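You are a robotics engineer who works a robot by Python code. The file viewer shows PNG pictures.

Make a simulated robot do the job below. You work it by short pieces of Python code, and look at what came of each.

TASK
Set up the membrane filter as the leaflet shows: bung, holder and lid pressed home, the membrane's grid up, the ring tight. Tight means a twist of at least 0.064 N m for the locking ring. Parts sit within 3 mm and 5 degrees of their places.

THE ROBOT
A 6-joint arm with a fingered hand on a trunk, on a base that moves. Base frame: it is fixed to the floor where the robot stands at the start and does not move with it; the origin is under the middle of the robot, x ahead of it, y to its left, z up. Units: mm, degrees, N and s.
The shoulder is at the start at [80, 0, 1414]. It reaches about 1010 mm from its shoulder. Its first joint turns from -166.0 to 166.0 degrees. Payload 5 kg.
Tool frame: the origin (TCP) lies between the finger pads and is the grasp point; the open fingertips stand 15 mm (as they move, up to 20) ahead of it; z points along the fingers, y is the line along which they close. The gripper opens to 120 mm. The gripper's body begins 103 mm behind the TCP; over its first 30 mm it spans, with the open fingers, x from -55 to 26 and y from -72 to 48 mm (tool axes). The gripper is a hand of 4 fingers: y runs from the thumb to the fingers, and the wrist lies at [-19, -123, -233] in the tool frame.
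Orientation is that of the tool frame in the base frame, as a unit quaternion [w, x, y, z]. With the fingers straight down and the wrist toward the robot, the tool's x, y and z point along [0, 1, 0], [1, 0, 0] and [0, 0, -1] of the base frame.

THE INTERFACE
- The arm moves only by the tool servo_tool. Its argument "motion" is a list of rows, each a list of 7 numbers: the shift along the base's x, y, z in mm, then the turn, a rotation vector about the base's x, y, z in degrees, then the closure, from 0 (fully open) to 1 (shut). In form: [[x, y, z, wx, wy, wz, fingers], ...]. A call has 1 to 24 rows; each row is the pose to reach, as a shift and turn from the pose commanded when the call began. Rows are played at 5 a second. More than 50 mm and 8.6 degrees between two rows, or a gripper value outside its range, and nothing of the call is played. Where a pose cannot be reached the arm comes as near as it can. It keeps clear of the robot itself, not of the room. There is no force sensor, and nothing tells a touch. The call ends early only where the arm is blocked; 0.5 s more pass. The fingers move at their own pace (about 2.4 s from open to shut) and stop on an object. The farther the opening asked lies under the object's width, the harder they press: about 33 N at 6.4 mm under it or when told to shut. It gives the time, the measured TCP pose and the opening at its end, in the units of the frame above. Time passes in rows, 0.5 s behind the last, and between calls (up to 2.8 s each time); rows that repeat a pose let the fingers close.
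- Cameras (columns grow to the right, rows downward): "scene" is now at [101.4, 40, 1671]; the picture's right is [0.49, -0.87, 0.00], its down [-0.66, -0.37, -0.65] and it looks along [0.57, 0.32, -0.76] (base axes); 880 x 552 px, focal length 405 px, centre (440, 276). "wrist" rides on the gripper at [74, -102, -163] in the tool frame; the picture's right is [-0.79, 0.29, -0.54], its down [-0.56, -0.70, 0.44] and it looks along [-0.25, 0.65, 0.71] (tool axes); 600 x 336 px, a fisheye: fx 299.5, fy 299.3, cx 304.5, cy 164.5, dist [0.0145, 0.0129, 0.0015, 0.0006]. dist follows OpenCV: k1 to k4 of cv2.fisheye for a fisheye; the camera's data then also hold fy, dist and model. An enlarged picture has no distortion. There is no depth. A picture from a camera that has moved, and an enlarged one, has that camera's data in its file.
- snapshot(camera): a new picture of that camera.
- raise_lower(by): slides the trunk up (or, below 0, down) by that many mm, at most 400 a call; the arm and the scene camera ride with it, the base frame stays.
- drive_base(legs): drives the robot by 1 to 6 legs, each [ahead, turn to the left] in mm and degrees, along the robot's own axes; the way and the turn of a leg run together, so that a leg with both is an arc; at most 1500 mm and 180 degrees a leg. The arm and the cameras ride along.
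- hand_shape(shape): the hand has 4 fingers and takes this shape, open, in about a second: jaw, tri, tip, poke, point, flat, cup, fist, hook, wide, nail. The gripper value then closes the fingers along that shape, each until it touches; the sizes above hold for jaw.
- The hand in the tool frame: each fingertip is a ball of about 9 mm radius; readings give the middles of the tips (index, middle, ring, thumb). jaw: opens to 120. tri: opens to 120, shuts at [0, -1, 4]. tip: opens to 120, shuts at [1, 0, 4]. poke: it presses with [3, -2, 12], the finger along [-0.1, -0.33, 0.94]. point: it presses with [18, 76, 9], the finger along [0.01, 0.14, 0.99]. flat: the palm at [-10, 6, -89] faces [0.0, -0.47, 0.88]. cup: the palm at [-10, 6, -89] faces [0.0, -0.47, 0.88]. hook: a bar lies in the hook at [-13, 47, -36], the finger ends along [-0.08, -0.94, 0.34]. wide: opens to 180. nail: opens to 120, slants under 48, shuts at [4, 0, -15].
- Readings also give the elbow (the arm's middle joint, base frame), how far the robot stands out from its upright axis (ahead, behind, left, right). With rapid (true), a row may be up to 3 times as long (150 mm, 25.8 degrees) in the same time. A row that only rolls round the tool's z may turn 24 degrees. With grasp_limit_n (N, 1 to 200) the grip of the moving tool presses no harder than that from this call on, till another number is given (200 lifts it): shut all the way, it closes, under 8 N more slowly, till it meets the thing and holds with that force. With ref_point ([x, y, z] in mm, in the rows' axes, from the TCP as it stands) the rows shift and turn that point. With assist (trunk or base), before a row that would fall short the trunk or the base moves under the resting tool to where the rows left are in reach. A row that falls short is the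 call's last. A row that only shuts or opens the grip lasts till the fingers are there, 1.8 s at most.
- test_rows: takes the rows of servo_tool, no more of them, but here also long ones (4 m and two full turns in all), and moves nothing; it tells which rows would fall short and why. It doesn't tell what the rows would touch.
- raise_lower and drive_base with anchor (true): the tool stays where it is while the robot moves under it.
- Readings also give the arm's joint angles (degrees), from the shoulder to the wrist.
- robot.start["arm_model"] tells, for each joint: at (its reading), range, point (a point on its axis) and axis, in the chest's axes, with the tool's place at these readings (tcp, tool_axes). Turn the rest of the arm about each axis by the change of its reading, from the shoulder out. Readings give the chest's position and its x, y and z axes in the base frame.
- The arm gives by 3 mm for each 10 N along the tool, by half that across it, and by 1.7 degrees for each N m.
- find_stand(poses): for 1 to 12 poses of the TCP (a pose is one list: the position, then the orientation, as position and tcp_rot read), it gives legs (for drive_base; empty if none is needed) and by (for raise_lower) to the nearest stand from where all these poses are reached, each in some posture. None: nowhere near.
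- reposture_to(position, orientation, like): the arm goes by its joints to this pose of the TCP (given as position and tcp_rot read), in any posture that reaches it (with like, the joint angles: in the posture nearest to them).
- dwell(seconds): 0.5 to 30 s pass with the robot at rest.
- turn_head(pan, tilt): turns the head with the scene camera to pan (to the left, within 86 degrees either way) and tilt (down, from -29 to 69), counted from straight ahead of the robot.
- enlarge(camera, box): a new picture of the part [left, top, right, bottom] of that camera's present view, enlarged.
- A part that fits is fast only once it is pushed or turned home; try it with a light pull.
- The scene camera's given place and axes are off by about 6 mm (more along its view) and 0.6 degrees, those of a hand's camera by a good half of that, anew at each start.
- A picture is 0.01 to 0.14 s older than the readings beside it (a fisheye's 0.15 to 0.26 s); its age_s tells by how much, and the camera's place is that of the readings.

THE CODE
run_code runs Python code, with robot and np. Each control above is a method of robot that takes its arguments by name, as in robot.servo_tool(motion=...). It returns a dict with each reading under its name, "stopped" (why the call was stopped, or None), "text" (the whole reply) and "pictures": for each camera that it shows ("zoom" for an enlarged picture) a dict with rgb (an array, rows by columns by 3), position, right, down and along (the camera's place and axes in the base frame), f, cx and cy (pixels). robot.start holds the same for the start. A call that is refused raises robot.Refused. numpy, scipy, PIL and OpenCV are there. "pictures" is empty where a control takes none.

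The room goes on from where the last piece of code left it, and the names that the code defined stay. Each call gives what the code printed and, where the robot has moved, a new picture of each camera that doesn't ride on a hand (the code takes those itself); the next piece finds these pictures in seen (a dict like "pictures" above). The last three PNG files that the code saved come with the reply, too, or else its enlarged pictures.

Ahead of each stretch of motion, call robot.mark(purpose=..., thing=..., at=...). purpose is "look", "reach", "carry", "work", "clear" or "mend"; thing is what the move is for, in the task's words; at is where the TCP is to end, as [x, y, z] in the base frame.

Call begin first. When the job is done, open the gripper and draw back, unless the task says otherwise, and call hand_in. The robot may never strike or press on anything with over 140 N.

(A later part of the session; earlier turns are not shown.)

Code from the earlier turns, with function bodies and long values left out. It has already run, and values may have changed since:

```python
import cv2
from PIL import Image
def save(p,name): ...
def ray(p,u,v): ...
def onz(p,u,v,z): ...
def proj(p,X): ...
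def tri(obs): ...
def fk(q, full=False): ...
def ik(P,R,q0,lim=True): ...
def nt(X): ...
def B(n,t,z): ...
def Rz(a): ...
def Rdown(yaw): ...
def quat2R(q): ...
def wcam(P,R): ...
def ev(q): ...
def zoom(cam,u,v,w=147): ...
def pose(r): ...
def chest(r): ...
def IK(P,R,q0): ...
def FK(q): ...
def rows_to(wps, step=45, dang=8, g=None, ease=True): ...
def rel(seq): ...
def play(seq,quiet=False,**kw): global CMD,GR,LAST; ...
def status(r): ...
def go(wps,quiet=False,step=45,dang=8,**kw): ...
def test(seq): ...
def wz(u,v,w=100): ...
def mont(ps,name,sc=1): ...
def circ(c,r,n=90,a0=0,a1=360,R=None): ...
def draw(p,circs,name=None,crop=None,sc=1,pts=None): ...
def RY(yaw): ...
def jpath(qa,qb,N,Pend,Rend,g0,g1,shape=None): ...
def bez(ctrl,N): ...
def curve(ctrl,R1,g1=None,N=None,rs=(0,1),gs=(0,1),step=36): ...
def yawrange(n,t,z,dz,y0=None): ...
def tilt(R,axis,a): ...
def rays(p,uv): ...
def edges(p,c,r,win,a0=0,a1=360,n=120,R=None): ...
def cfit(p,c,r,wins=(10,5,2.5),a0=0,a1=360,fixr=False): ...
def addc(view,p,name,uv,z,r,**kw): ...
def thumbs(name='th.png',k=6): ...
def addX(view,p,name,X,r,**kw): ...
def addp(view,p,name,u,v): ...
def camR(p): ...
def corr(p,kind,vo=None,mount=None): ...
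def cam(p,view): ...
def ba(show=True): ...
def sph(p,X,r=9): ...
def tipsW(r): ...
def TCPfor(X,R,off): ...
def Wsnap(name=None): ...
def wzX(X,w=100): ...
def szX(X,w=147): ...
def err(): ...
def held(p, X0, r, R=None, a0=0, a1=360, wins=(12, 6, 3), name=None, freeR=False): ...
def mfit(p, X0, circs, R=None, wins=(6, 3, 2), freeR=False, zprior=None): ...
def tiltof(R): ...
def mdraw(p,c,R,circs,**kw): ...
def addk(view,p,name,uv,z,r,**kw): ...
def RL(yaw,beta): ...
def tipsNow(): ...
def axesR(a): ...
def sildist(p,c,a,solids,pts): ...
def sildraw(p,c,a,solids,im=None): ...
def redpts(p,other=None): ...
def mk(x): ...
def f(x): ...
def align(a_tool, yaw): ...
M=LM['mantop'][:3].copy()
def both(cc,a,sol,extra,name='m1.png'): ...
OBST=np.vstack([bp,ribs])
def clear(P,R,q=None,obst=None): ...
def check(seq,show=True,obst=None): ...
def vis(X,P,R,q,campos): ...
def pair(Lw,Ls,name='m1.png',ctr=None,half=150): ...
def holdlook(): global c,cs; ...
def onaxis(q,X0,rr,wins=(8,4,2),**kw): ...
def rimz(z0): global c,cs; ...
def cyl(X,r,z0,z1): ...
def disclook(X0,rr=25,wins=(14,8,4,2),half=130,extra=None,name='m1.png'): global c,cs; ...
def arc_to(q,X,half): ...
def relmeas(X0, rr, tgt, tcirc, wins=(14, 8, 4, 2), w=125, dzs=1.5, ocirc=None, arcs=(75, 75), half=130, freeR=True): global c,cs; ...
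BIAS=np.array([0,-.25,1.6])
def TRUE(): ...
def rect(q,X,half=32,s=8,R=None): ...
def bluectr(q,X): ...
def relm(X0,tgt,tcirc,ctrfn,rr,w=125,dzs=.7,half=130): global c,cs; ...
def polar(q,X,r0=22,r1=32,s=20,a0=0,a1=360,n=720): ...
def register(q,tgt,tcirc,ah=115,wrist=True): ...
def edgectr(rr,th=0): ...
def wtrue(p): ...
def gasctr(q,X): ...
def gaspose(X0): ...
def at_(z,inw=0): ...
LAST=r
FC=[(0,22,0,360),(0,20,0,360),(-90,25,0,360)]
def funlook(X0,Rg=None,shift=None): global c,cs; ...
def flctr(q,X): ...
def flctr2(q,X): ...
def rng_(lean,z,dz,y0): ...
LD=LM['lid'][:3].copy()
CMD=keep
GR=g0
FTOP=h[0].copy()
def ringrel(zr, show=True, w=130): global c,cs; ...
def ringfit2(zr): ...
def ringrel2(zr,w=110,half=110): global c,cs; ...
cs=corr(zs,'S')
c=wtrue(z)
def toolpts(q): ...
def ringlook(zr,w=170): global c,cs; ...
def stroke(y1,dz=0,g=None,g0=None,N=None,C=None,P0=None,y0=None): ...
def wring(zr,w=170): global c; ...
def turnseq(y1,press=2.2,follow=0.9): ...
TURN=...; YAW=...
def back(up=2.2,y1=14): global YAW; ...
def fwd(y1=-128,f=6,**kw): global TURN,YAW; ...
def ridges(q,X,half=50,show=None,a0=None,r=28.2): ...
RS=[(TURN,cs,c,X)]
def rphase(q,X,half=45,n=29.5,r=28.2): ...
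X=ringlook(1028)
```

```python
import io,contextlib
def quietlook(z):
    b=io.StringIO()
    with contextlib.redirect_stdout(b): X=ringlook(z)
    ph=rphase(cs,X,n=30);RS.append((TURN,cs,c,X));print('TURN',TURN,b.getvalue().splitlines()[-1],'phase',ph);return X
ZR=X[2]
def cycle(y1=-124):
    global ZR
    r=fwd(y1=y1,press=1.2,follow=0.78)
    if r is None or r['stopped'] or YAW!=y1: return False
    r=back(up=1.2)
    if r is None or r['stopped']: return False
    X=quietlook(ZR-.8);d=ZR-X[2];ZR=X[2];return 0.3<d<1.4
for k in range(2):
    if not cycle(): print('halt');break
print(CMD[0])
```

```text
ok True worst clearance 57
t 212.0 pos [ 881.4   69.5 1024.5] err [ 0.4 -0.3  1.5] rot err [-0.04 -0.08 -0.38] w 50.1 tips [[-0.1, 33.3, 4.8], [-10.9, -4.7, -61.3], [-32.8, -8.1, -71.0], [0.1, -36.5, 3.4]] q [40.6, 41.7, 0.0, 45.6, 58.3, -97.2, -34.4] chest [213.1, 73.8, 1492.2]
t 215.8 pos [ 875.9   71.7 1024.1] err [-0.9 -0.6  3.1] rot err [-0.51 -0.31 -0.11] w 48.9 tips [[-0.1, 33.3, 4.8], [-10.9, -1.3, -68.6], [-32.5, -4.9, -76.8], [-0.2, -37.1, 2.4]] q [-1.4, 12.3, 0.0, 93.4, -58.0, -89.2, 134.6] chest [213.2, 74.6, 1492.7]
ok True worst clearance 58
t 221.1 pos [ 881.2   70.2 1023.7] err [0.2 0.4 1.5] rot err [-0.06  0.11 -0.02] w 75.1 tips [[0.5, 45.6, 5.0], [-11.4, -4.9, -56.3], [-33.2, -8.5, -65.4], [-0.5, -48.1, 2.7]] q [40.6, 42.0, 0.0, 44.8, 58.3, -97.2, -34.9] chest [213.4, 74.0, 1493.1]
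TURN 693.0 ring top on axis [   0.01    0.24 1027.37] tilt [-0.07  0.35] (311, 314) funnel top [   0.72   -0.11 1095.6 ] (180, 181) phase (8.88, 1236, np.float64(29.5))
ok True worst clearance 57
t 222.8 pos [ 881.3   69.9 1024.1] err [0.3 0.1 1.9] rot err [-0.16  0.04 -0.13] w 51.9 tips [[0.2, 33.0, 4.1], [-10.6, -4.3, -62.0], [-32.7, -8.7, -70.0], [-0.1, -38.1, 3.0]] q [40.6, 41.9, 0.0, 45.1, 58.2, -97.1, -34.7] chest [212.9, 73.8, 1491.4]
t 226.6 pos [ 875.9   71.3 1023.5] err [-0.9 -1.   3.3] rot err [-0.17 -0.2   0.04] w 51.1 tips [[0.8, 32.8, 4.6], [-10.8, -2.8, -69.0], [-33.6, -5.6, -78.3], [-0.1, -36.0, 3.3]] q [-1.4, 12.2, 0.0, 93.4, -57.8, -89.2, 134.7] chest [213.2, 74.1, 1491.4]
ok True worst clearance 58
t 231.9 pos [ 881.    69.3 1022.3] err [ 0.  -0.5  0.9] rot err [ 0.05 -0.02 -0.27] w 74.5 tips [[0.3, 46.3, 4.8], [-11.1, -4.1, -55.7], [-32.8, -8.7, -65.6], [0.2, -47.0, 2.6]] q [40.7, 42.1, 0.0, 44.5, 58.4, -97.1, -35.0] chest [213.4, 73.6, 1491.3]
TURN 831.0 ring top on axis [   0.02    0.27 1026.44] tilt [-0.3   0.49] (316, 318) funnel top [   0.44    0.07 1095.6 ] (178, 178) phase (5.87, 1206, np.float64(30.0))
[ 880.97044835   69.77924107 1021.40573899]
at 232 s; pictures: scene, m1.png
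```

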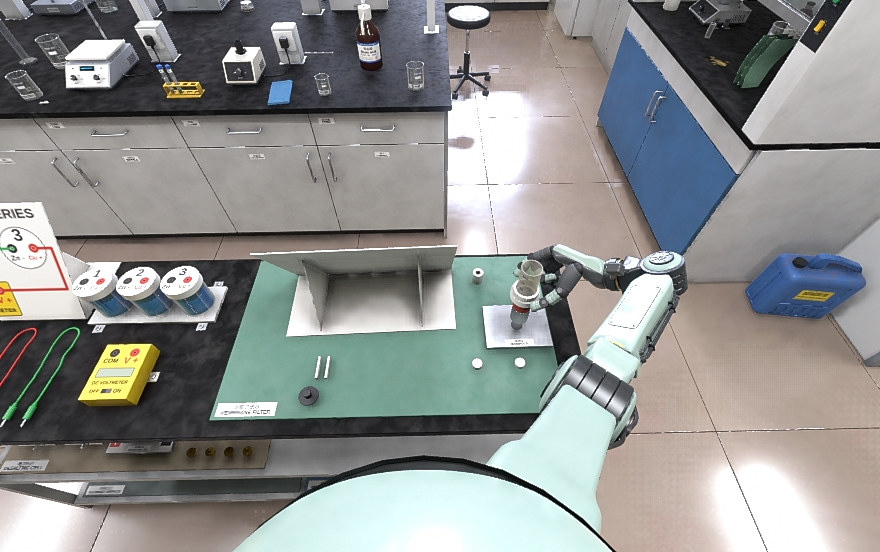

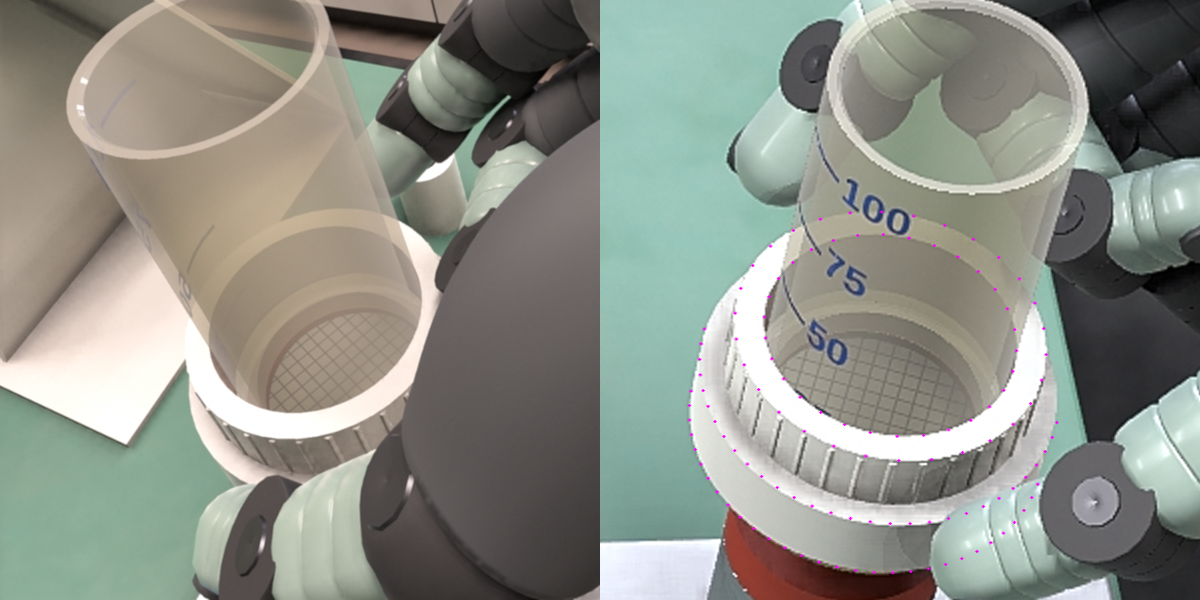

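```python
for k in range(2):
    if not cycle(-128): print('halt');break
print(CMD[0])
```

```text
ok True worst clearance 51
t 233.6 pos [ 881.    69.4 1022.5] err [ 0.  -0.4  1.1] rot err [ 0.01  0.01 -0.36] w 51.3 tips [[0.5, 33.5, 4.7], [-10.1, -4.8, -61.7], [-32.9, -7.6, -70.6], [0.2, -36.6, 4.0]] q [40.7, 41.9, 0.0, 44.9, 58.3, -97.0, -34.8] chest [212.9, 73.9, 1491.4]
t 237.5 pos [ 876.5   72.2 1023. ] err [-0.4 -0.3  3.6] rot err [-0.2  -0.23 -0.06] w 50.1 tips [[0.5, 33.5, 4.7], [-11.3, -4.1, -69.2], [-32.7, -5.0, -77.9], [-0.2, -35.4, 3.9]] q [-2.1, 14.4, 0.0, 90.3, -58.9, -92.7, 137.9] chest [212.4, 74.0, 1491.4]
ok True worst clearance 52
t 242.8 pos [ 881.5   70.3 1022.2] err [0.5 0.5 1.6] rot err [ 0.38 -0.14 -0.  ] w 74.7 tips [[-0.5, 46.1, 4.6], [-11.2, -3.7, -56.7], [-33.2, -8.1, -65.5], [0.3, -48.7, 4.2]] q [40.7, 42.2, 0.0, 43.9, 58.6, -97.0, -35.5] chest [213.6, 73.8, 1492.0]
TURN 973.0 ring top on axis [   0.01    0.23 1026.34] tilt [0.25 0.36] (305, 313) funnel top [   0.16   -0.68 1095.6 ] (76, 106) phase (11.07, 1037, np.float64(29.9))
halt
[ 880.97044835   69.77924107 1020.62573899]
at 243 s; pictures: scene, m1.png
```

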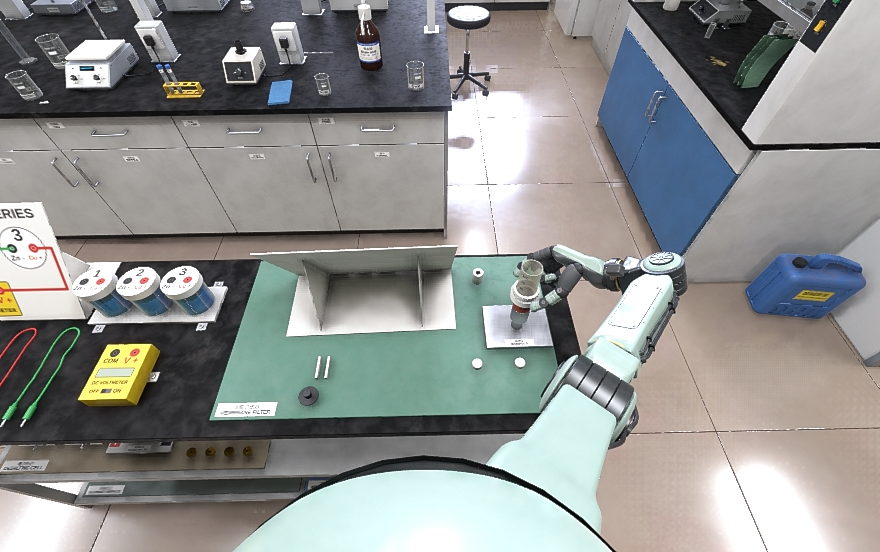

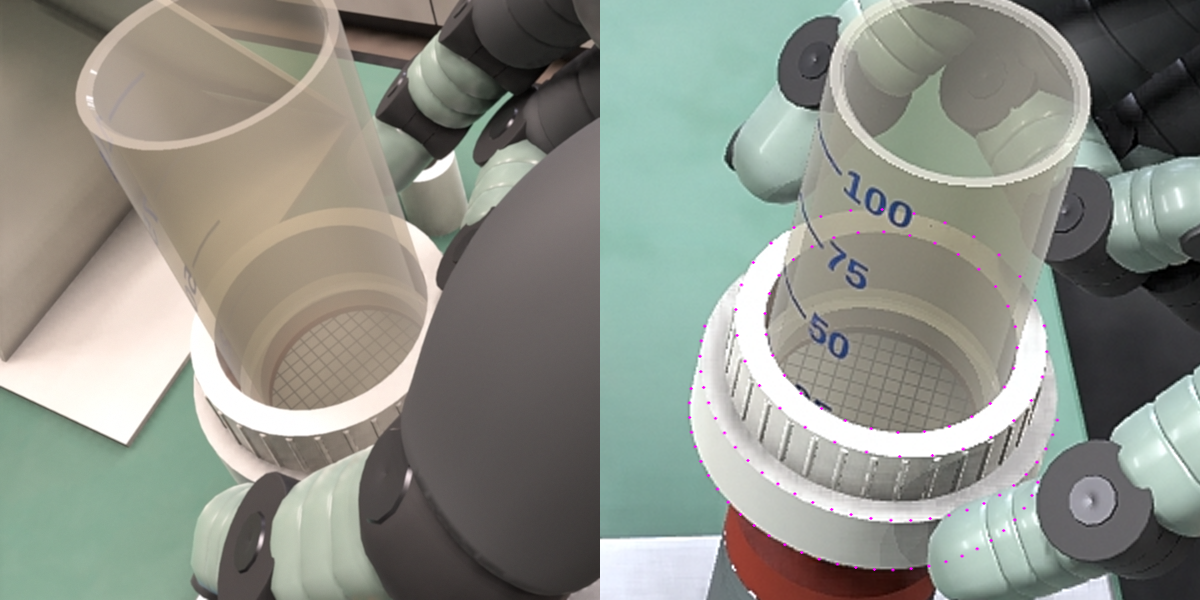

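```python
X=quietlook(1025.6);print(register(corr(szX(np.r_[M[:2],1025.6]),'S'),M,[(0,21),(12,21)],ah=80,wrist=False)[:2])
t=max([mfit(cs,FTOP+[i,j,0],FC[:2],wins=(3,2),zprior=FTOP[2]) for i in (0,1,2) for j in (0,1)],key=lambda h:h[2][0]);print(t[0]-[*M[:2],0],t[2])
```

```text
TURN 973.0 ring top on axis [   0.01    0.23 1026.34] tilt [0.25 0.39] (306, 314) funnel top [   0.21   -0.67 1095.6 ] (79, 103) phase (11.08, 1035, np.float64(29.9))
(array([ 0.02, -0.04, -0.  ]), (89, 90))
[   1.34981226   -0.1486437  1095.60070091] (192, 194)
at 243 s; pictures: m1.png
```

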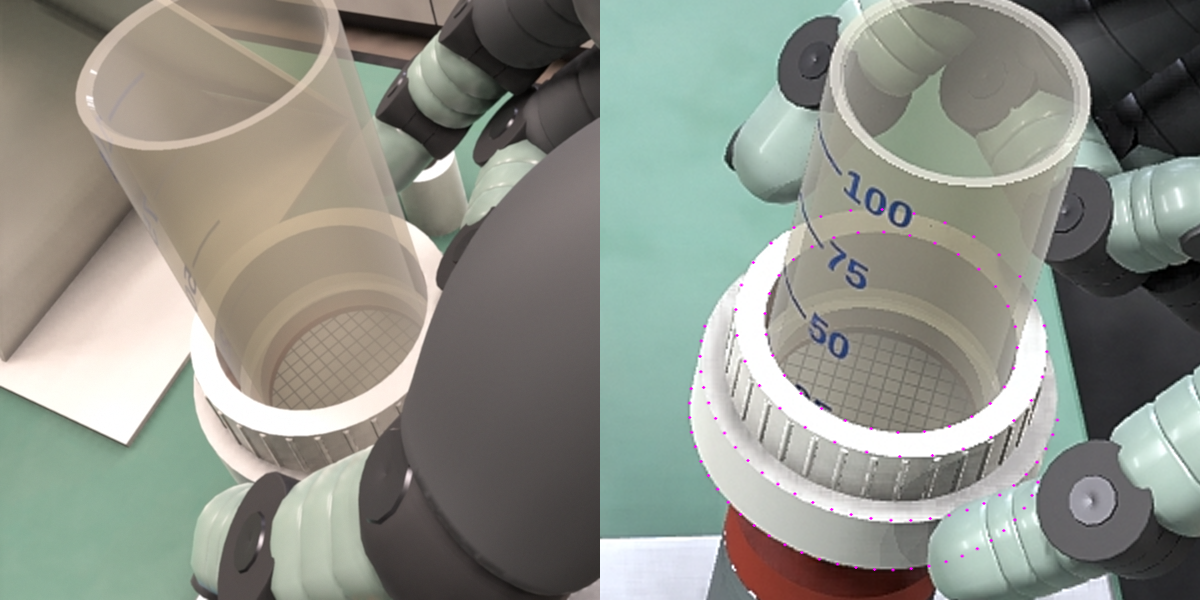

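```python
PH=11.08;ZR=1025.7
def cycle(y1=-128):
    global ZR,PH
    y0=YAW;r=fwd(y1=y1,press=1.2,follow=0.78)
    if r is None or r['stopped'] or YAW!=y1: return False
    r=back(up=1.2)
    if r is None or r['stopped']: return False
    X=quietlook(ZR-.8);ZR-=.78;ph=rphase(cs,X,n=30)[0];d=(ph-PH+(y0-y1-3)+6)%12-6;PH=ph
    t=max([mfit(cs,FTOP+[i,j,0],FC[:2],wins=(3,2),zprior=FTOP[2]) for i in (0,1,2) for j in (0,1)],key=lambda h:h[2][0]);print('funnel',(t[0]-[*M[:2],0]).round(2),t[2],'phase dev',round(d,1))
    return abs(d)<1.5
for k in range(2):
    if not cycle(-128): print('halt');break
print(CMD[0])
```

```text
ok True worst clearance 50
t 244.4 pos [ 881.3   70.2 1022.6] err [0.3 0.4 2. ] rot err [ 0.23 -0.12 -0.35] w 51.8 tips [[0.1, 32.9, 5.4], [-11.2, -4.2, -62.2], [-33.3, -7.7, -71.3], [1.4, -37.1, 3.3]] q [40.7, 42.0, 0.0, 44.5, 58.5, -96.8, -35.2] chest [211.7, 73.4, 1491.7]
t 248.6 pos [ 875.5   71.5 1021.1] err [-1.4 -1.   2.5] rot err [-0.13 -0.4  -0.27] w 51.7 tips [[1.1, 33.6, 5.0], [-11.6, -2.8, -68.0], [-32.6, -4.7, -78.3], [0.0, -36.4, 2.8]] q [-2.1, 14.4, 0.0, 90.0, -59.0, -92.6, 138.3] chest [212.8, 73.9, 1491.3]
ok True worst clearance 51
t 253.9 pos [ 882.1   69.3 1021.8] err [ 1.1 -0.5  2. ] rot err [ 0.14 -0.07 -0.31] w 72.0 tips [[-0.6, 45.5, 5.7], [-10.9, -3.8, -56.2], [-33.7, -7.8, -65.7], [0.3, -46.3, 3.6]] q [40.7, 42.2, 0.0, 44.1, 58.3, -96.9, -35.2] chest [213.6, 74.0, 1491.5]
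TURN 1115.0 ring top on axis [   0.01    0.22 1025.2 ] tilt [-0.15  0.33] (323, 326) funnel top [   0.21   -0.26 1095.6 ] (174, 180) phase (7.1, 1052, np.float64(29.7))
funnel [   0.2    -0.25 1095.6 ] (175, 180) phase dev 3.0
halt
[ 880.97044835   69.77924107 1019.84573899]
at 254 s; pictures: scene, m1.png
```

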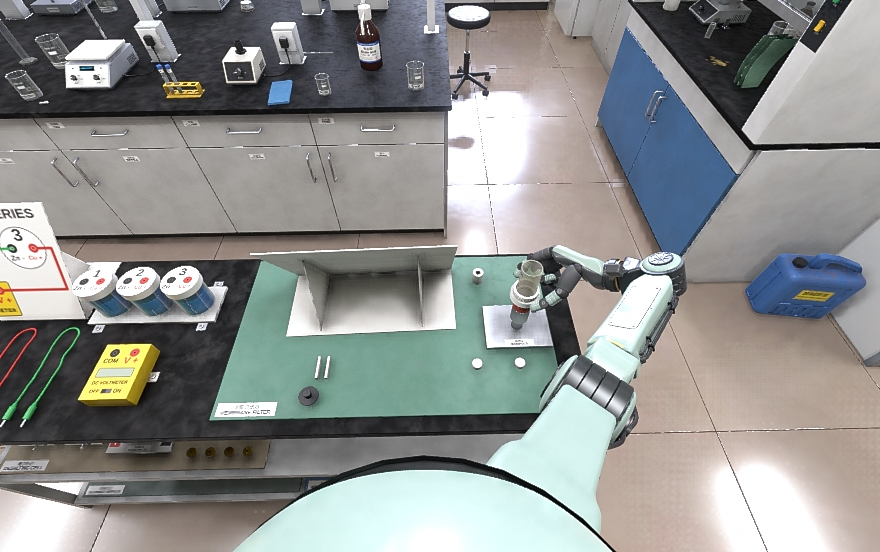

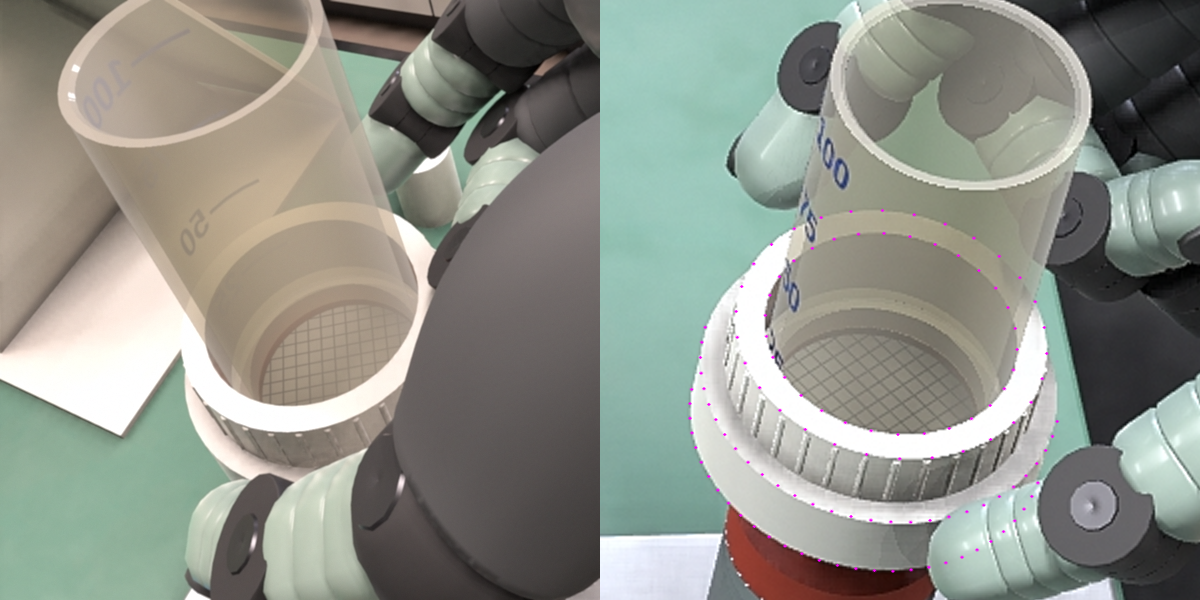

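```python
def unwrap(q,r,z0,z1,a0=90,a1=270,C=None,s=6):
    C=M[:2] if C is None else C
    A=np.radians(np.arange(a0,a1,np.degrees(1/(r*s))));Z=np.arange(z1,z0,-1/s);AA,ZZ=np.meshgrid(A,Z)
    P=np.c_[C[0]+r*np.cos(AA).ravel(),C[1]+r*np.sin(AA).ravel(),ZZ.ravel()];uv=proj(q,P).astype(np.float32)-.5
    return cv2.remap(q['rgb'],uv[:,0].reshape(AA.shape),uv[:,1].reshape(AA.shape),cv2.INTER_CUBIC)
def plan(q,z,r=21,C=None,s=10):
    C=M[:2] if C is None else C
    u=np.arange(-r,r,1/s);XX,YY=np.meshgrid(u,u);P=np.c_[C[0]-YY.ravel(),C[1]-XX.ravel(),np.full(XX.size,z)];uv=proj(q,P).astype(np.float32)-.5
    return cv2.remap(q['rgb'],uv[:,0].reshape(XX.shape),uv[:,1].reshape(XX.shape),cv2.INTER_CUBIC)
def gridang(q,z=1000.5):
    im=plan(q,z).astype(float).mean(2);n=im.shape[0];yy,xx=np.mgrid[:n,:n]-n/2
    w=np.exp(-(((yy+70)/45)**2+(xx/90)**2)**2);h=(im-cv2.GaussianBlur(im,(0,0),8))*w
    F=abs(np.fft.fftshift(np.fft.fft2(h,(2048,2048))));fy,fx=(np.mgrid[:2048,:2048]-1024)/2048;rr=np.hypot(fx,fy);F[(rr<1/45)|(rr>1/18)]=0
    an=np.degrees(np.arctan2(-fy,fx))%90;sc=[F[(abs((an-a+45)%90-45)<.5)].max() for a in np.arange(0,90,.5)];return np.arange(0,90,.5)[int(np.argmax(sc))]
X=quietlook(1025.2)
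A,Bq=RS[-3][1],RS[-1][1]
print([ (t[0],gridang(t[1])) for t in RS])
im=np.vstack([np.hstack([unwrap(q,22,1020,1075),cv2.resize(plan(q,1000.5),(330,330))]) for q in (A,Bq)]);Image.fromarray(im).save('u.png')
import os;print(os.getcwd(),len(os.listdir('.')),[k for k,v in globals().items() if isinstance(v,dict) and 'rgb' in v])
```

```text
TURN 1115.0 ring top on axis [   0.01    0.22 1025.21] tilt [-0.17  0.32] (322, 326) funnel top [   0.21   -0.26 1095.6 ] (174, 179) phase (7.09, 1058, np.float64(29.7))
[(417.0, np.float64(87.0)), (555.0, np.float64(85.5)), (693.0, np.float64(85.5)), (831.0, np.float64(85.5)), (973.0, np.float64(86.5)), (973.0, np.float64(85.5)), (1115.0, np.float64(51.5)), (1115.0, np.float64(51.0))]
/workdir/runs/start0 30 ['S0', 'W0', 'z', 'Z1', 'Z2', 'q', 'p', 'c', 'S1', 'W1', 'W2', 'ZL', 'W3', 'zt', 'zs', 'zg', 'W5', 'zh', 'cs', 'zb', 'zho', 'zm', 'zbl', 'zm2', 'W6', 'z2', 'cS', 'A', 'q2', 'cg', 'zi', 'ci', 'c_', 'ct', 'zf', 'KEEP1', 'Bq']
at 254 s; pictures: m1.png, u.png
```

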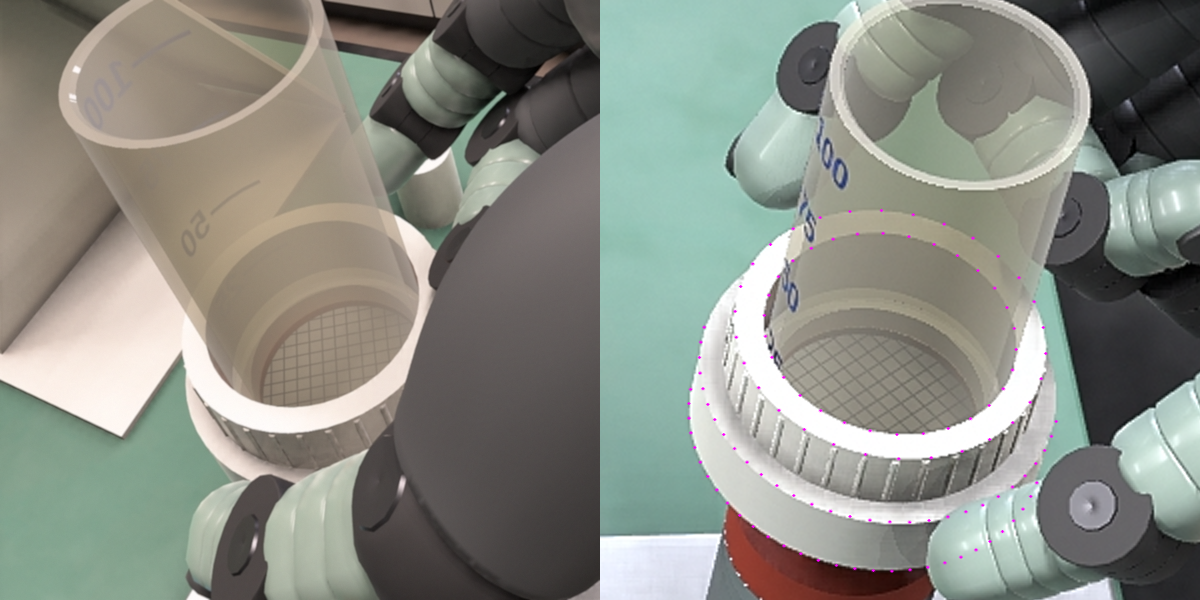

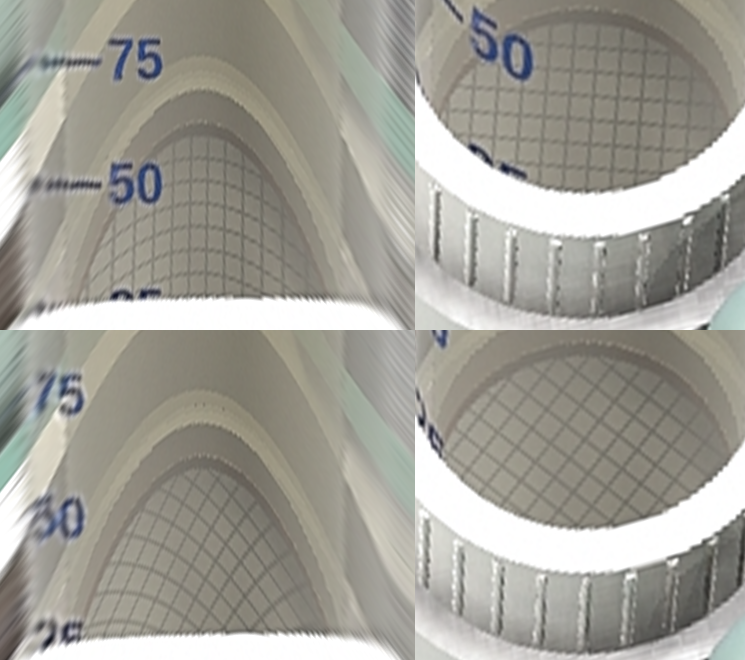

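```python
del A,Bq
seq=stroke(-4,g=1.0)
robot.mark(purpose='work',thing='locking ring',at=seq[-1][0].round(1).tolist())
r=play([(CMD[0].copy(),CMD[1].copy(),1.0)],grasp_limit_n=2)
if r['width']>55: r=play([(CMD[0].copy(),CMD[1].copy(),1.0)]*3)
if r['width']<55:
    r=play(seq);YAW=-4.
```

```text
t 255.4 pos [ 881.9   68.9 1021.5] err [ 0.9 -0.9  1.7] rot err [ 0.1   0.07 -0.24] w 55.1 tips [[1.3, 35.2, 5.4], [-10.3, -3.5, -60.0], [-33.6, -8.3, -68.9], [0.2, -37.5, 3.3]] q [40.7, 42.2, 0.0, 44.1, 58.3, -96.9, -35.3] chest [213.1, 73.9, 1491.6]
t 256.2 pos [ 882.    69.  1021.6] err [ 1.  -0.8  1.8] rot err [ 0.1   0.07 -0.24] w 53.9 tips [[0.3, 34.8, 5.1], [-10.3, -3.5, -60.0], [-33.7, -7.1, -69.6], [0.2, -37.5, 3.3]] q [40.7, 42.2, 0.0, 44.1, 58.3, -96.8, -35.3] chest [213.1, 74.0, 1491.6]
t 257.3 pos [ 879.4   68.3 1022. ] err [-0.9 -1.1  2.2] rot err [-0.06  0.11  0.01] w 51.7 tips [[0.0, 34.3, 4.7], [-10.3, -3.5, -60.0], [-33.7, -7.1, -69.6], [-0.3, -38.3, 3.5]] q [42.3, 28.6, 0.0, 68.6, 58.5, -88.8, -17.5] chest [212.5, 74.0, 1492.4]
at 257 s; pictures: scene
```

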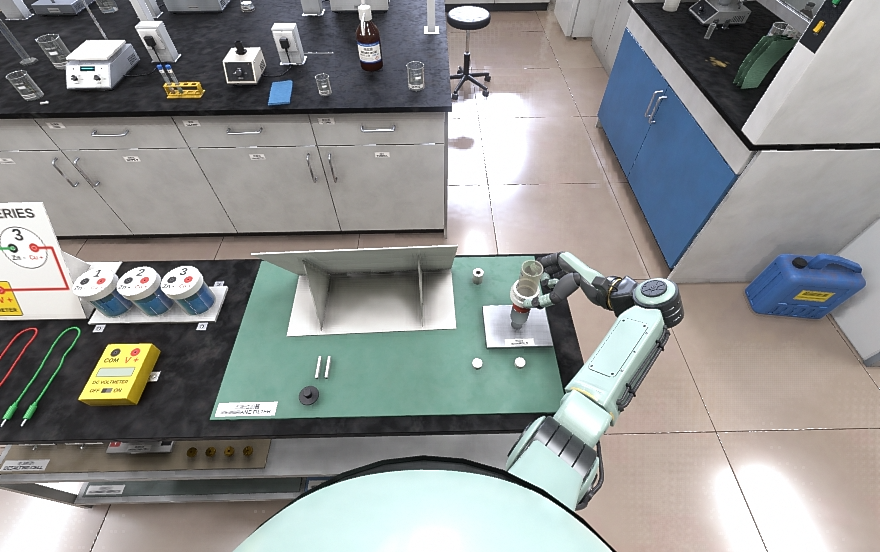

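```python
X=quietlook(1025.2);print(gridang(cs),rphase(cs,X,half=30,n=30))
im=np.vstack([np.hstack([unwrap(q,22,1020,1075),cv2.resize(plan(q,1000.5),(330,330))]) for q in (RS[-2][1],RS[-1][1])]);Image.fromarray(im).save('u.png')
```

```text
TURN 1115.0 ring top on axis [   0.01    0.23 1024.94] tilt [-0.17  0.55] (292, 297) funnel top [  -0.39   -0.24 1095.6 ] (181, 188) phase (4.81, 1157, np.float64(32.4))
49.5 (4.51, 970, np.float64(31.5))
at 257 s; pictures: m1.png, u.png
```

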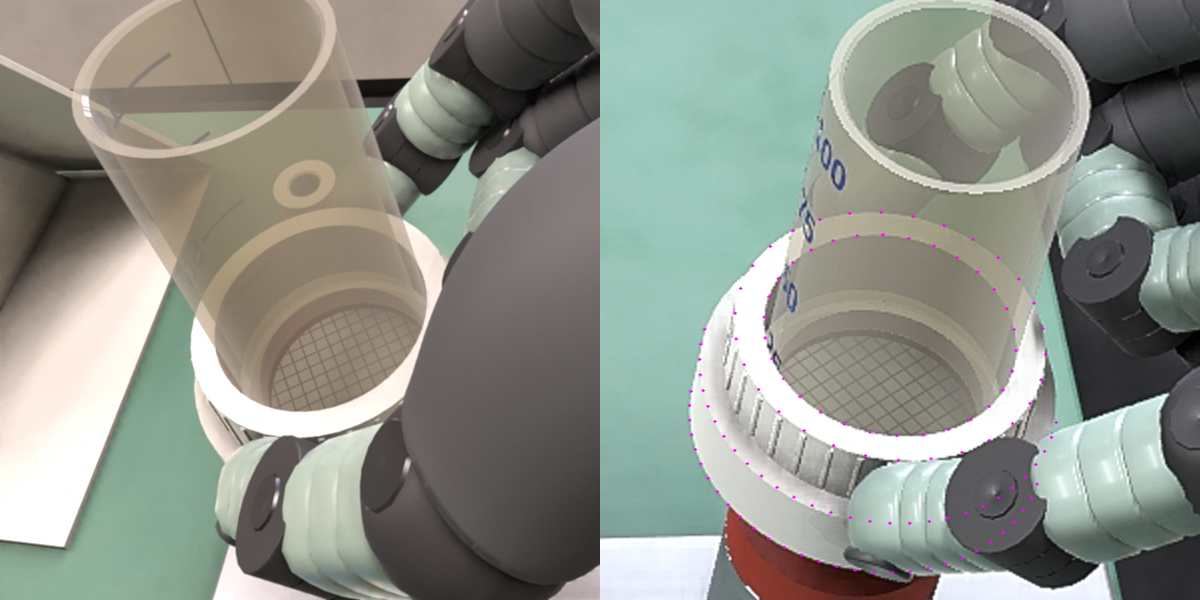

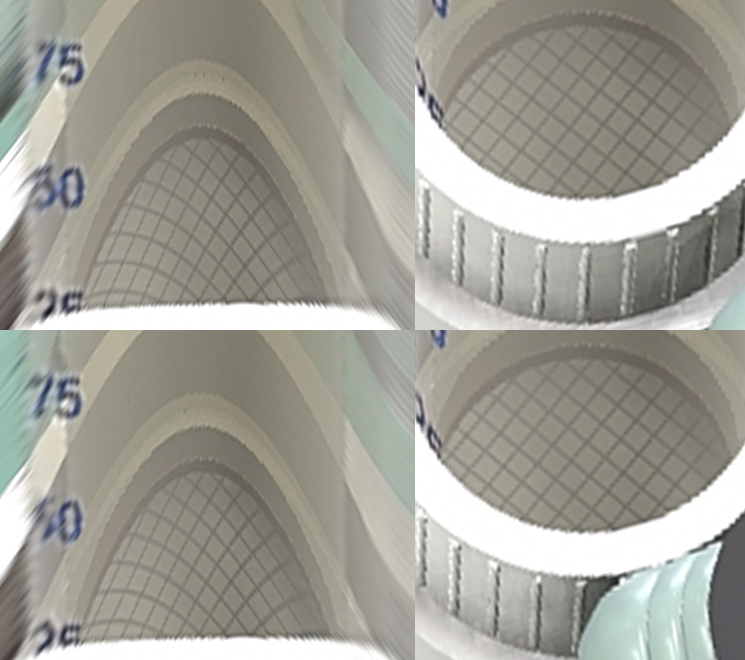

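```python
Pst=CMD[0].copy()
s=stroke(-36,g=1.0,N=6)
def hz(R):
    v=R[:,2].copy();v[2]=0;return v/np.linalg.norm(v)
seq=[(CMD[0].copy(),CMD[1].copy(),1.0)]*2
for k in (.5,1): seq.append((Pst+k*(np.array([0,0,-6.])+1.6*hz(CMD[1])),CMD[1].copy(),1.0))
seq+=[(P+[0,0,-6]+1.6*hz(R),R,g) for P,R,g in s]
robot.mark(purpose='work',thing='locking ring',at=seq[-1][0].round(1).tolist())
r=play(seq,grasp_limit_n=18);YAW=-36.;Pun=s[-1][0].copy()
```

```text
t 260.0 pos [ 879.5   67.7 1020.3] err [ 0.2 -3.1  6.5] rot err [ 0.05 -0.44  0.07] w 50.0 tips [[1.8, 31.5, 2.9], [-10.7, -3.4, -69.6], [-32.9, -5.7, -77.4], [0.8, -36.0, 3.4]] q [39.7, 10.1, 0.0, 95.7, 45.6, -66.5, 10.1] chest [211.4, 74.7, 1493.1]
at 260 s; pictures: scene
```

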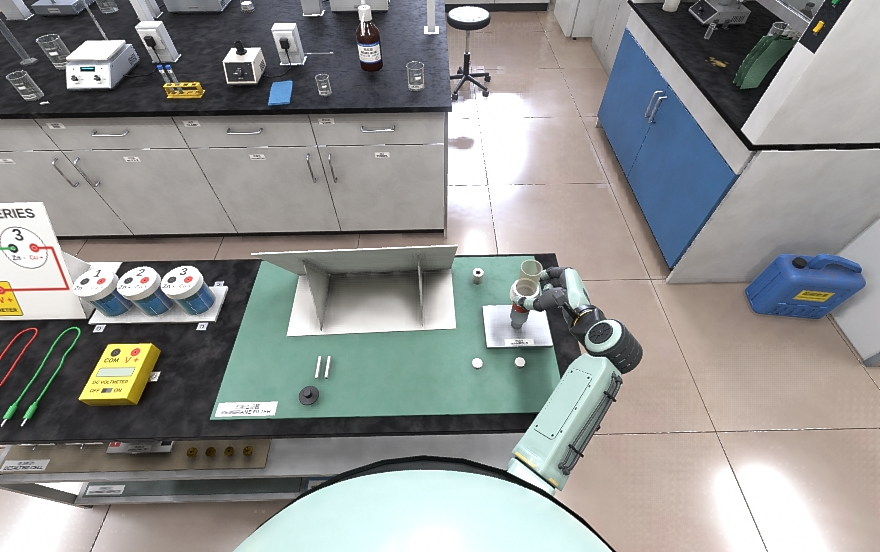

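```python
X=quietlook(1025.0);print(gridang(cs),gridang(c))
im=np.vstack([np.hstack([unwrap(q,22,1020,1075),cv2.resize(plan(q,1000.5),(330,330))]) for q in (RS[-2][1],RS[-1][1])]);Image.fromarray(im).save('u.png')
```

```text
TURN 1115.0 ring top on axis [   0.04    0.7  1025.43] tilt [0.35 0.87] (258, 261) funnel top [   0.16    0.66 1095.6 ] (110, 139) phase (3.86, 835, np.float64(26.0))
23.5 23.5
at 260 s; pictures: m1.png, u.png
```

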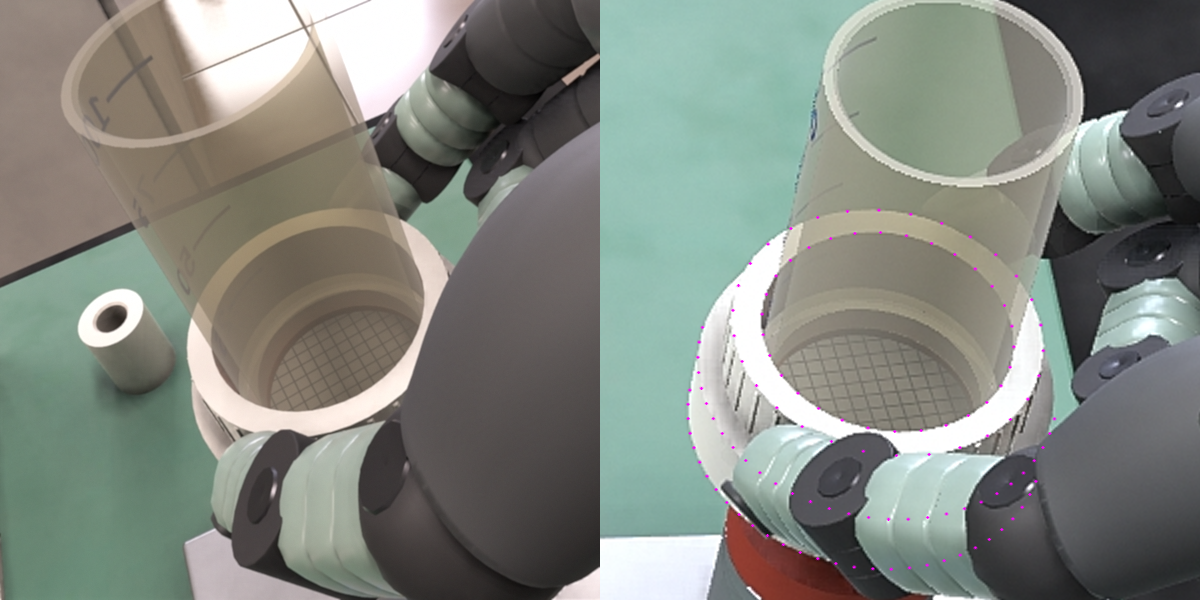

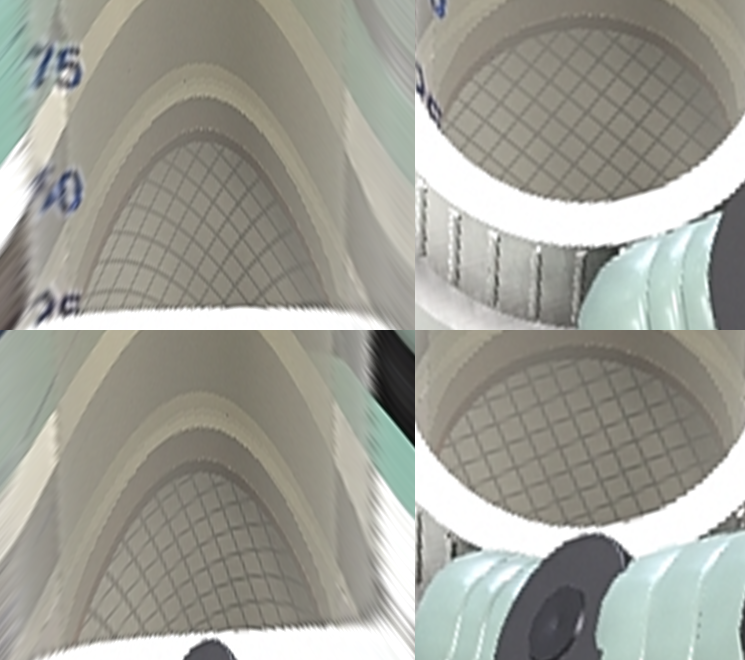

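```python
zl=szX(LD+[0,0,5],60);cl_=corr(zl,'S')
h=mfit(cl_,LD,[(0,22,0,360)],wins=(6,3,2),zprior=LD[2]);print(h[0],h[2])
draw(cl_,[circ(h[0],22,40),circ(h[0]+[0,0,15.7],9,24)],name='l.png')
for yaw in (-20,0,20,40,60,80,100):
    P=np.r_[LD[:2],882.];q0=np.array([50,10,0,90,0,-50,0.]);q,e=IK(P,RY(yaw),q0);q2,e2=IK(np.r_[FTOP[:2],1125],RY(yaw),LAST['joint angles'])
    print(yaw,q.round(),round(e,1),'| funnel',q2.round(),round(e2,1))
print(LAST['joint angles'],[j['range'] for j in robot.start['arm_model']['joints']] if 'joints' in robot.start['arm_model'] else robot.start['arm_model'])
```

```text
[573.81668749 485.16623526 868.25516153] (90, 98)
-20 [-50.   4.   0.  97. -34. -87.  67.] 0.0 | funnel [ 22.  25.   0. 112.   1. -99.  -2.] 0.0
0 [-45.  -1.   0. 102. -26. -75.  46.] 0.0 | funnel [  27.   27.    0.  108.   16. -101.  -19.] 0.0
20 [-39.  -3.   0. 105. -12. -67.  20.] 0.0 | funnel [  30.   30.    0.  102.   29. -104.  -36.] 0.0
40 [-32.  -3.   0. 105.   5. -65.  -9.] 0.0 | funnel [  32.   35.    0.   93.   38. -110.  -53.] 0.0
60 [-26.   0.   0. 101.  21. -71. -35.] 0.0 | funnel [  32.   40.    0.   82.   42. -115.  -71.] 8.8
80 [-23.   5.   0.  95.  31. -80. -57.] 0.0 | funnel [  30.   49.    0.   61.   41. -115.  -92.] 46.2
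100 [-22.  11.   0.  88.  36. -90. -76.] 0.0 | funnel [  28.   70.    0.   18.   31. -115. -122.] 47.0
[39.7, 10.1, 0.0, 95.7, 45.6, -66.5, 10.1] {'at': [-77.34, 51.32, 0.0, 79.48, -40.35, -114.97, 54.57], 'range': [[-164.0, 164.0], [-66.0, 124.0], [0.0, 0.0], [2.0, 147.0], [-164.0, 164.0], [-115.0, 115.0], [-172.0, 172.0]], 'point': [[79.9, -0.4, 105.1], [79.9, -0.3, 0.1], [100.8, 92.7, -76.2], [154.9, 333.4, -224.0], [178.4, 438.4, -182.2], [216.8, 609.1, -31.2], [258.9, 609.1, -87.1]], 'axis': [[0.0001, 0.0002, -1.0], [0.9757, -0.2191, 0.0], [0.0, 0.0, 0.0], [0.9757, -0.2191, 0.0], [0.1658, 0.7384, 0.6536], [0.6509, -0.5799, 0.49], [0.6016, 0.0003, -0.7988]], 'slides': [False, False, False, False, False, False, False], 'tcp': [339.6, 628.6, -264.2], 'tool_axes': [[0.0, 1.0, 0.0004], [1.0, 0.0, -0.0003], [-0.0003, 0.0004, -1.0]]}
at 260 s; pictures: l.png
```

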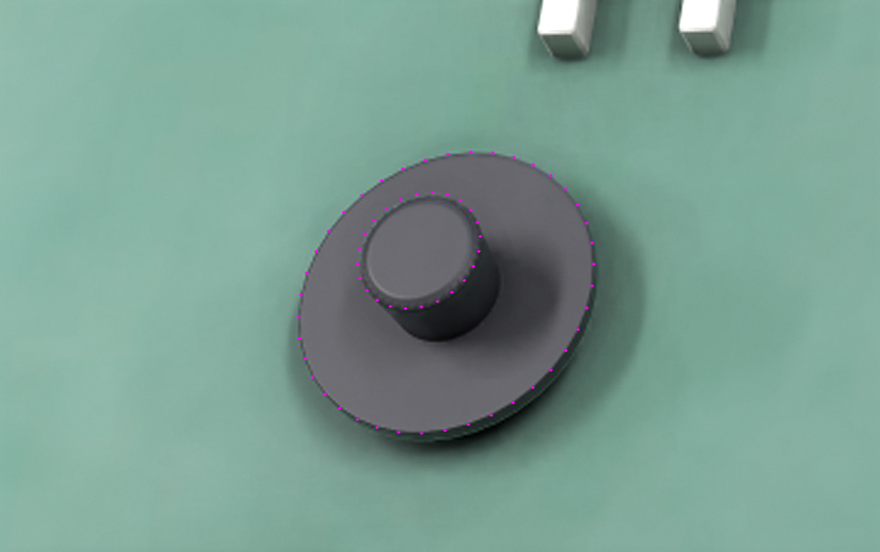

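```python
LD=h[0].copy();RLID=RY(25)
R0=CMD[1].copy();Pu=Pun+[0,0,.5]
s1=[(Pu,R0,1.0),(Pu,R0,0.34)]+[(Pu-R0[:,2]*d,R0,0.34) for d in (8,24,48)]
FUN=np.vstack([circ(np.r_[M[:2],z_],r_,16) for z_,r_ in [(z_,22) for z_ in range(1030,1097,6)]+[(1000,33),(1012,33),(1024,28)]])
OB2=np.vstack([OBST,FUN])
sv=(CMD,GR);CMD=[s1[-1][0],R0];GR=.34
Pa=TCPfor(LD+[0,0,0],RLID,[0.3,-1.5,0])+[0,0,14.5+42]-BIAS
c1=CMD[0]-R0[:,2]*110;print(nt(CMD[0]),nt(c1),nt(Pa))
s2=curve([c1,B(640,-260,1130),B(660,200,1080),Pa+[0,0,110],Pa],RLID,0.62,rs=(.05,.8),gs=(.4,.9),step=38)
CMD,GR=sv
seq=s1+s2;print(len(seq));ok,cl=check(seq,obst=OB2);test(seq)
```

```text
[ 838. -226. 1051.] [ 788. -295. 1122.] [694. 292. 923.]
24
[ 859. -197. 1020.] [ 40.  10.  96.  45. -67.  11.] e 0.0 clear 0 13 step 7 0.0 1.0
[ 859. -197. 1020.] [ 40.  10.  96.  45. -67.  11.] e 0.0 clear 0 13 step 0 0.0 0.34
[ 856. -202. 1025.] [ 40.  10.  97.  45. -68.  11.] e 0.0 clear 4 13 step 8 0.0 0.34
[ 849. -212. 1036.] [ 42.  11.  98.  46. -70.  11.] e 0.0 clear 10 13 step 16 0.0 0.34
[ 838. -226. 1051.] [ 44.  11. 100.  46. -73.  11.] e 0.0 clear 23 13 step 24 0.0 0.34
[ 825. -239. 1065.] [ 47.  12. 101.  47. -76.  11.] e 0.0 clear 35 14 step 23 0.0 0.34
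[ 805. -248. 1081.] [ 49.  12. 104.  48. -81.  10.] e 0.0 clear 45 14 step 27 2.1 0.34
[ 777. -243. 1094.] [ 51.  11. 109.  49. -86.   7.] e 0.0 clear 50 14 step 31 4.5 0.34
[ 751. -221. 1101.] [ 52.   9. 115.  50. -91.   5.] e 0.0 clear 51 14 step 35 5.1 0.34
[ 731. -188. 1104.] [ 51.   6. 121.  49. -94.   2.] e 0.0 clear 59 14 step 39 5.6 0.34
[ 714. -150. 1103.] [ 48.   2. 126.  48. -96.  -0.] e 0.0 clear 69 10 step 42 6.0 0.34
[ 702. -108. 1100.] [ 44.  -1. 132.  45. -97.  -2.] e 0.0 clear 93 10 step 44 6.4 0.34
[ 693.  -64. 1096.] [ 37.  -5. 136.  41. -96.  -4.] e 0.0 clear 112 9 step 46 6.6 0.34
[ 686.  -18. 1089.] [ 28.  -8. 140.  35. -95.  -5.] e 0.0 clear 141 10 step 47 6.8 0.38
[ 681.   29. 1081.] [ 18. -10. 142.  28. -93.  -5.] e 0.0 clear 144 10 step 47 6.8 0.41
[ 679.   74. 1072.] [  6. -10. 142.  20. -92.  -3.] e 0.0 clear 145 9 step 47 6.8 0.45
[ 678.  119. 1061.] [ -6.  -9. 141.  12. -91.  -1.] e 0.0 clear 141 9 step 46 6.6 0.49
[ 679.  161. 1049.] [-16.  -7. 138.   6. -91.   0.] e 0.0 clear 138 9 step 44 6.4 0.52
[ 681.  200. 1034.] [-24.  -5. 133.   1. -91.   1.] e 0.0 clear 136 9 step 42 6.0 0.55
[ 684.  234. 1017.] [-30.  -3. 128.  -3. -89.   4.] e 0.0 clear 136 9 step 39 1.8 0.58
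[688. 262. 996.] [-34.  -2. 123.  -5. -85.   7.] e 0.0 clear 140 7 step 35 0.0 0.61
[691. 281. 971.] [-36.  -1. 119.  -7. -81.  10.] e 0.0 clear 143 7 step 31 0.0 0.62
[694. 290. 946.] [-37.  -2. 114.  -7. -76.  11.] e 0.0 clear 141 9 step 27 0.0 0.62
[694. 292. 923.] [-37.  -2. 111.  -8. -72.  12.] e 0.0 clear 132 9 step 23 0.0 0.62
ok True worst clearance 0
every row is in reach
fingertips at the last pose, as now bent (base frame): [[598.0, 508.0, 921.0], [580.0, 476.0, 994.0], [593.0, 458.0, 1002.0], [548.0, 463.0, 921.0]]
at 260 s; pictures: scene
```

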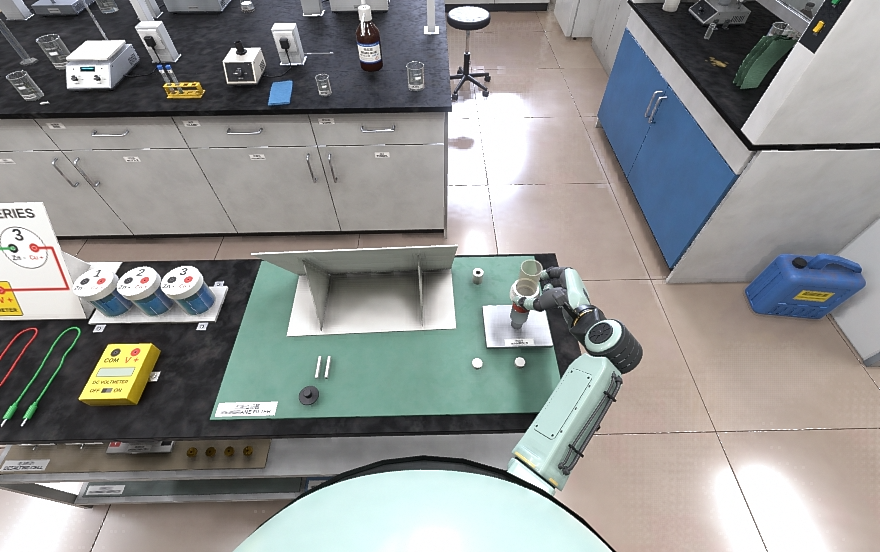

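```python
robot.mark(purpose='clear',thing='locking ring',at=s1[1][0].round(1).tolist())
r=play(seq[:2])
if r['width']>70:
    robot.mark(purpose='reach',thing='lid',at=(Pa-[0,0,42]).round(1).tolist())
    r=play(seq[2:])
```

```text
t 261.6 pos [ 878.1   67.2 1022. ] err [-0.7 -2.1  1.7] rot err [-0.02  0.01  0.12] w 77.1 tips [[0.0, 47.9, 5.6], [-12.4, -4.7, -56.4], [-33.3, -8.3, -66.0], [-0.2, -49.9, 2.6]] q [39.7, 10.1, 0.0, 96.3, 45.2, -67.1, 10.8] chest [212.5, 75.1, 1493.2]
t 266.6 pos [574.3 485.4 925.5] err [-0.8 -0.8  2.3] rot err [ 0.06 -0.15  0.06] w 46.7 tips [[0.0, 31.9, 5.3], [-12.2, -4.4, -55.8], [-32.8, -8.3, -65.4], [0.0, -33.7, 2.8]] q [-37.5, -2.4, 0.0, 111.2, -7.7, -72.6, 12.0] chest [212.5, 75.2, 1493.2]
at 267 s; pictures: scene
```

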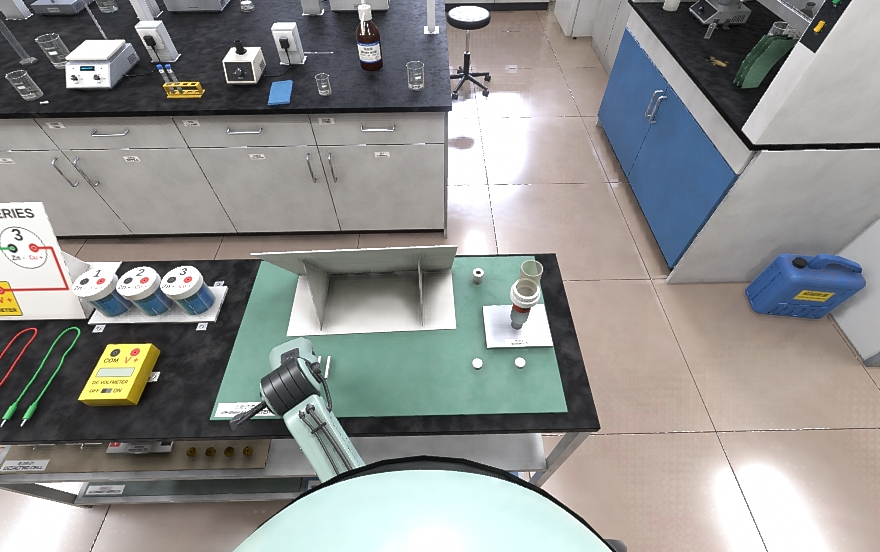

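```python
X=np.r_[M[:2],1025.2];zs=szX(X);cs=corr(zs,'S');print(register(cs,M,[(0,21),(12,21)],ah=80,wrist=False)[:2])
a=np.degrees(np.arctan2(*(cs['position']-X)[1::-1]));CIR=[(0,22.7,0,360),(0,28,0,360),(-13,32.8,a-90,a+90),(-29,32.8,a-85,a+85)]
h=max([mfit(cs,X+[0,0,k],CIR,wins=(3,2),zprior=X[2]+k) for k in (-2,0,2)],key=lambda h:h[2][0]);o,d=ray(cs,*proj(cs,h[0]));X=o+d*((M[:2]-o[:2])@d[:2])/(d[:2]@d[:2])
t=max([mfit(cs,FTOP+[i,j,0],FC[:2],wins=(3,2),zprior=FTOP[2]) for i in (0,1,2) for j in (0,1)],key=lambda h:h[2][0])
print('ring',X-[*M[:2],0],h[2],'funnel',t[0]-[*M[:2],0],t[2],'phase',rphase(cs,X,n=30),'grid',gridang(cs));FT2=t[0].copy();CSF=cs
zw=wzX(LD+[0,0,10],110);c=corr(zw,'W')
hw=max([mfit(c,LD+[i,j,0],[(0,22,0,360)],wins=(8,4,2),zprior=LD[2]) for i in (-2,0,2) for j in (-2,0,2)],key=lambda h:h[2][0]);print('lid wrist',hw[0],hw[2],'free',mfit(c,hw[0],[(0,22,0,360)],wins=(3,2))[0])
im1=draw(c,[circ(hw[0],22,40),circ(hw[0]+[0,0,15.7],9,24)]);im2=cs['rgb']
Image.fromarray(np.hstack([cv2.resize(im1,(int(im1.shape[1]*552/im1.shape[0]),552)),im2])).save('l.png'); print(tipsNow(),TRUE()[0])
```

```text
(array([ 0.02,  0.  , -0.  ]), (88, 88))
ring [   0.03481176    0.63247875 1025.2111787 ] (339, 345) funnel [  -0.06956836    0.46905012 1095.60128357] (181, 183) phase (6.11, 887, np.float64(30.7)) grid 23.5
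lid wrist [572.85272007 485.36162765 868.24291715] (84, 95) free [573.76718282 485.53585129 866.63964143]
[[ -0.00406607  32.32503811   3.15516153]
 [-12.29980228  -4.63189454 -57.84483847]
 [-33.00932468  -8.64632877 -66.84483847]
 [  0.54471594 -33.52857864   2.15516153]] [575.12666122 485.95615223 924.75516153]
at 267 s; pictures: scene, l.png
```

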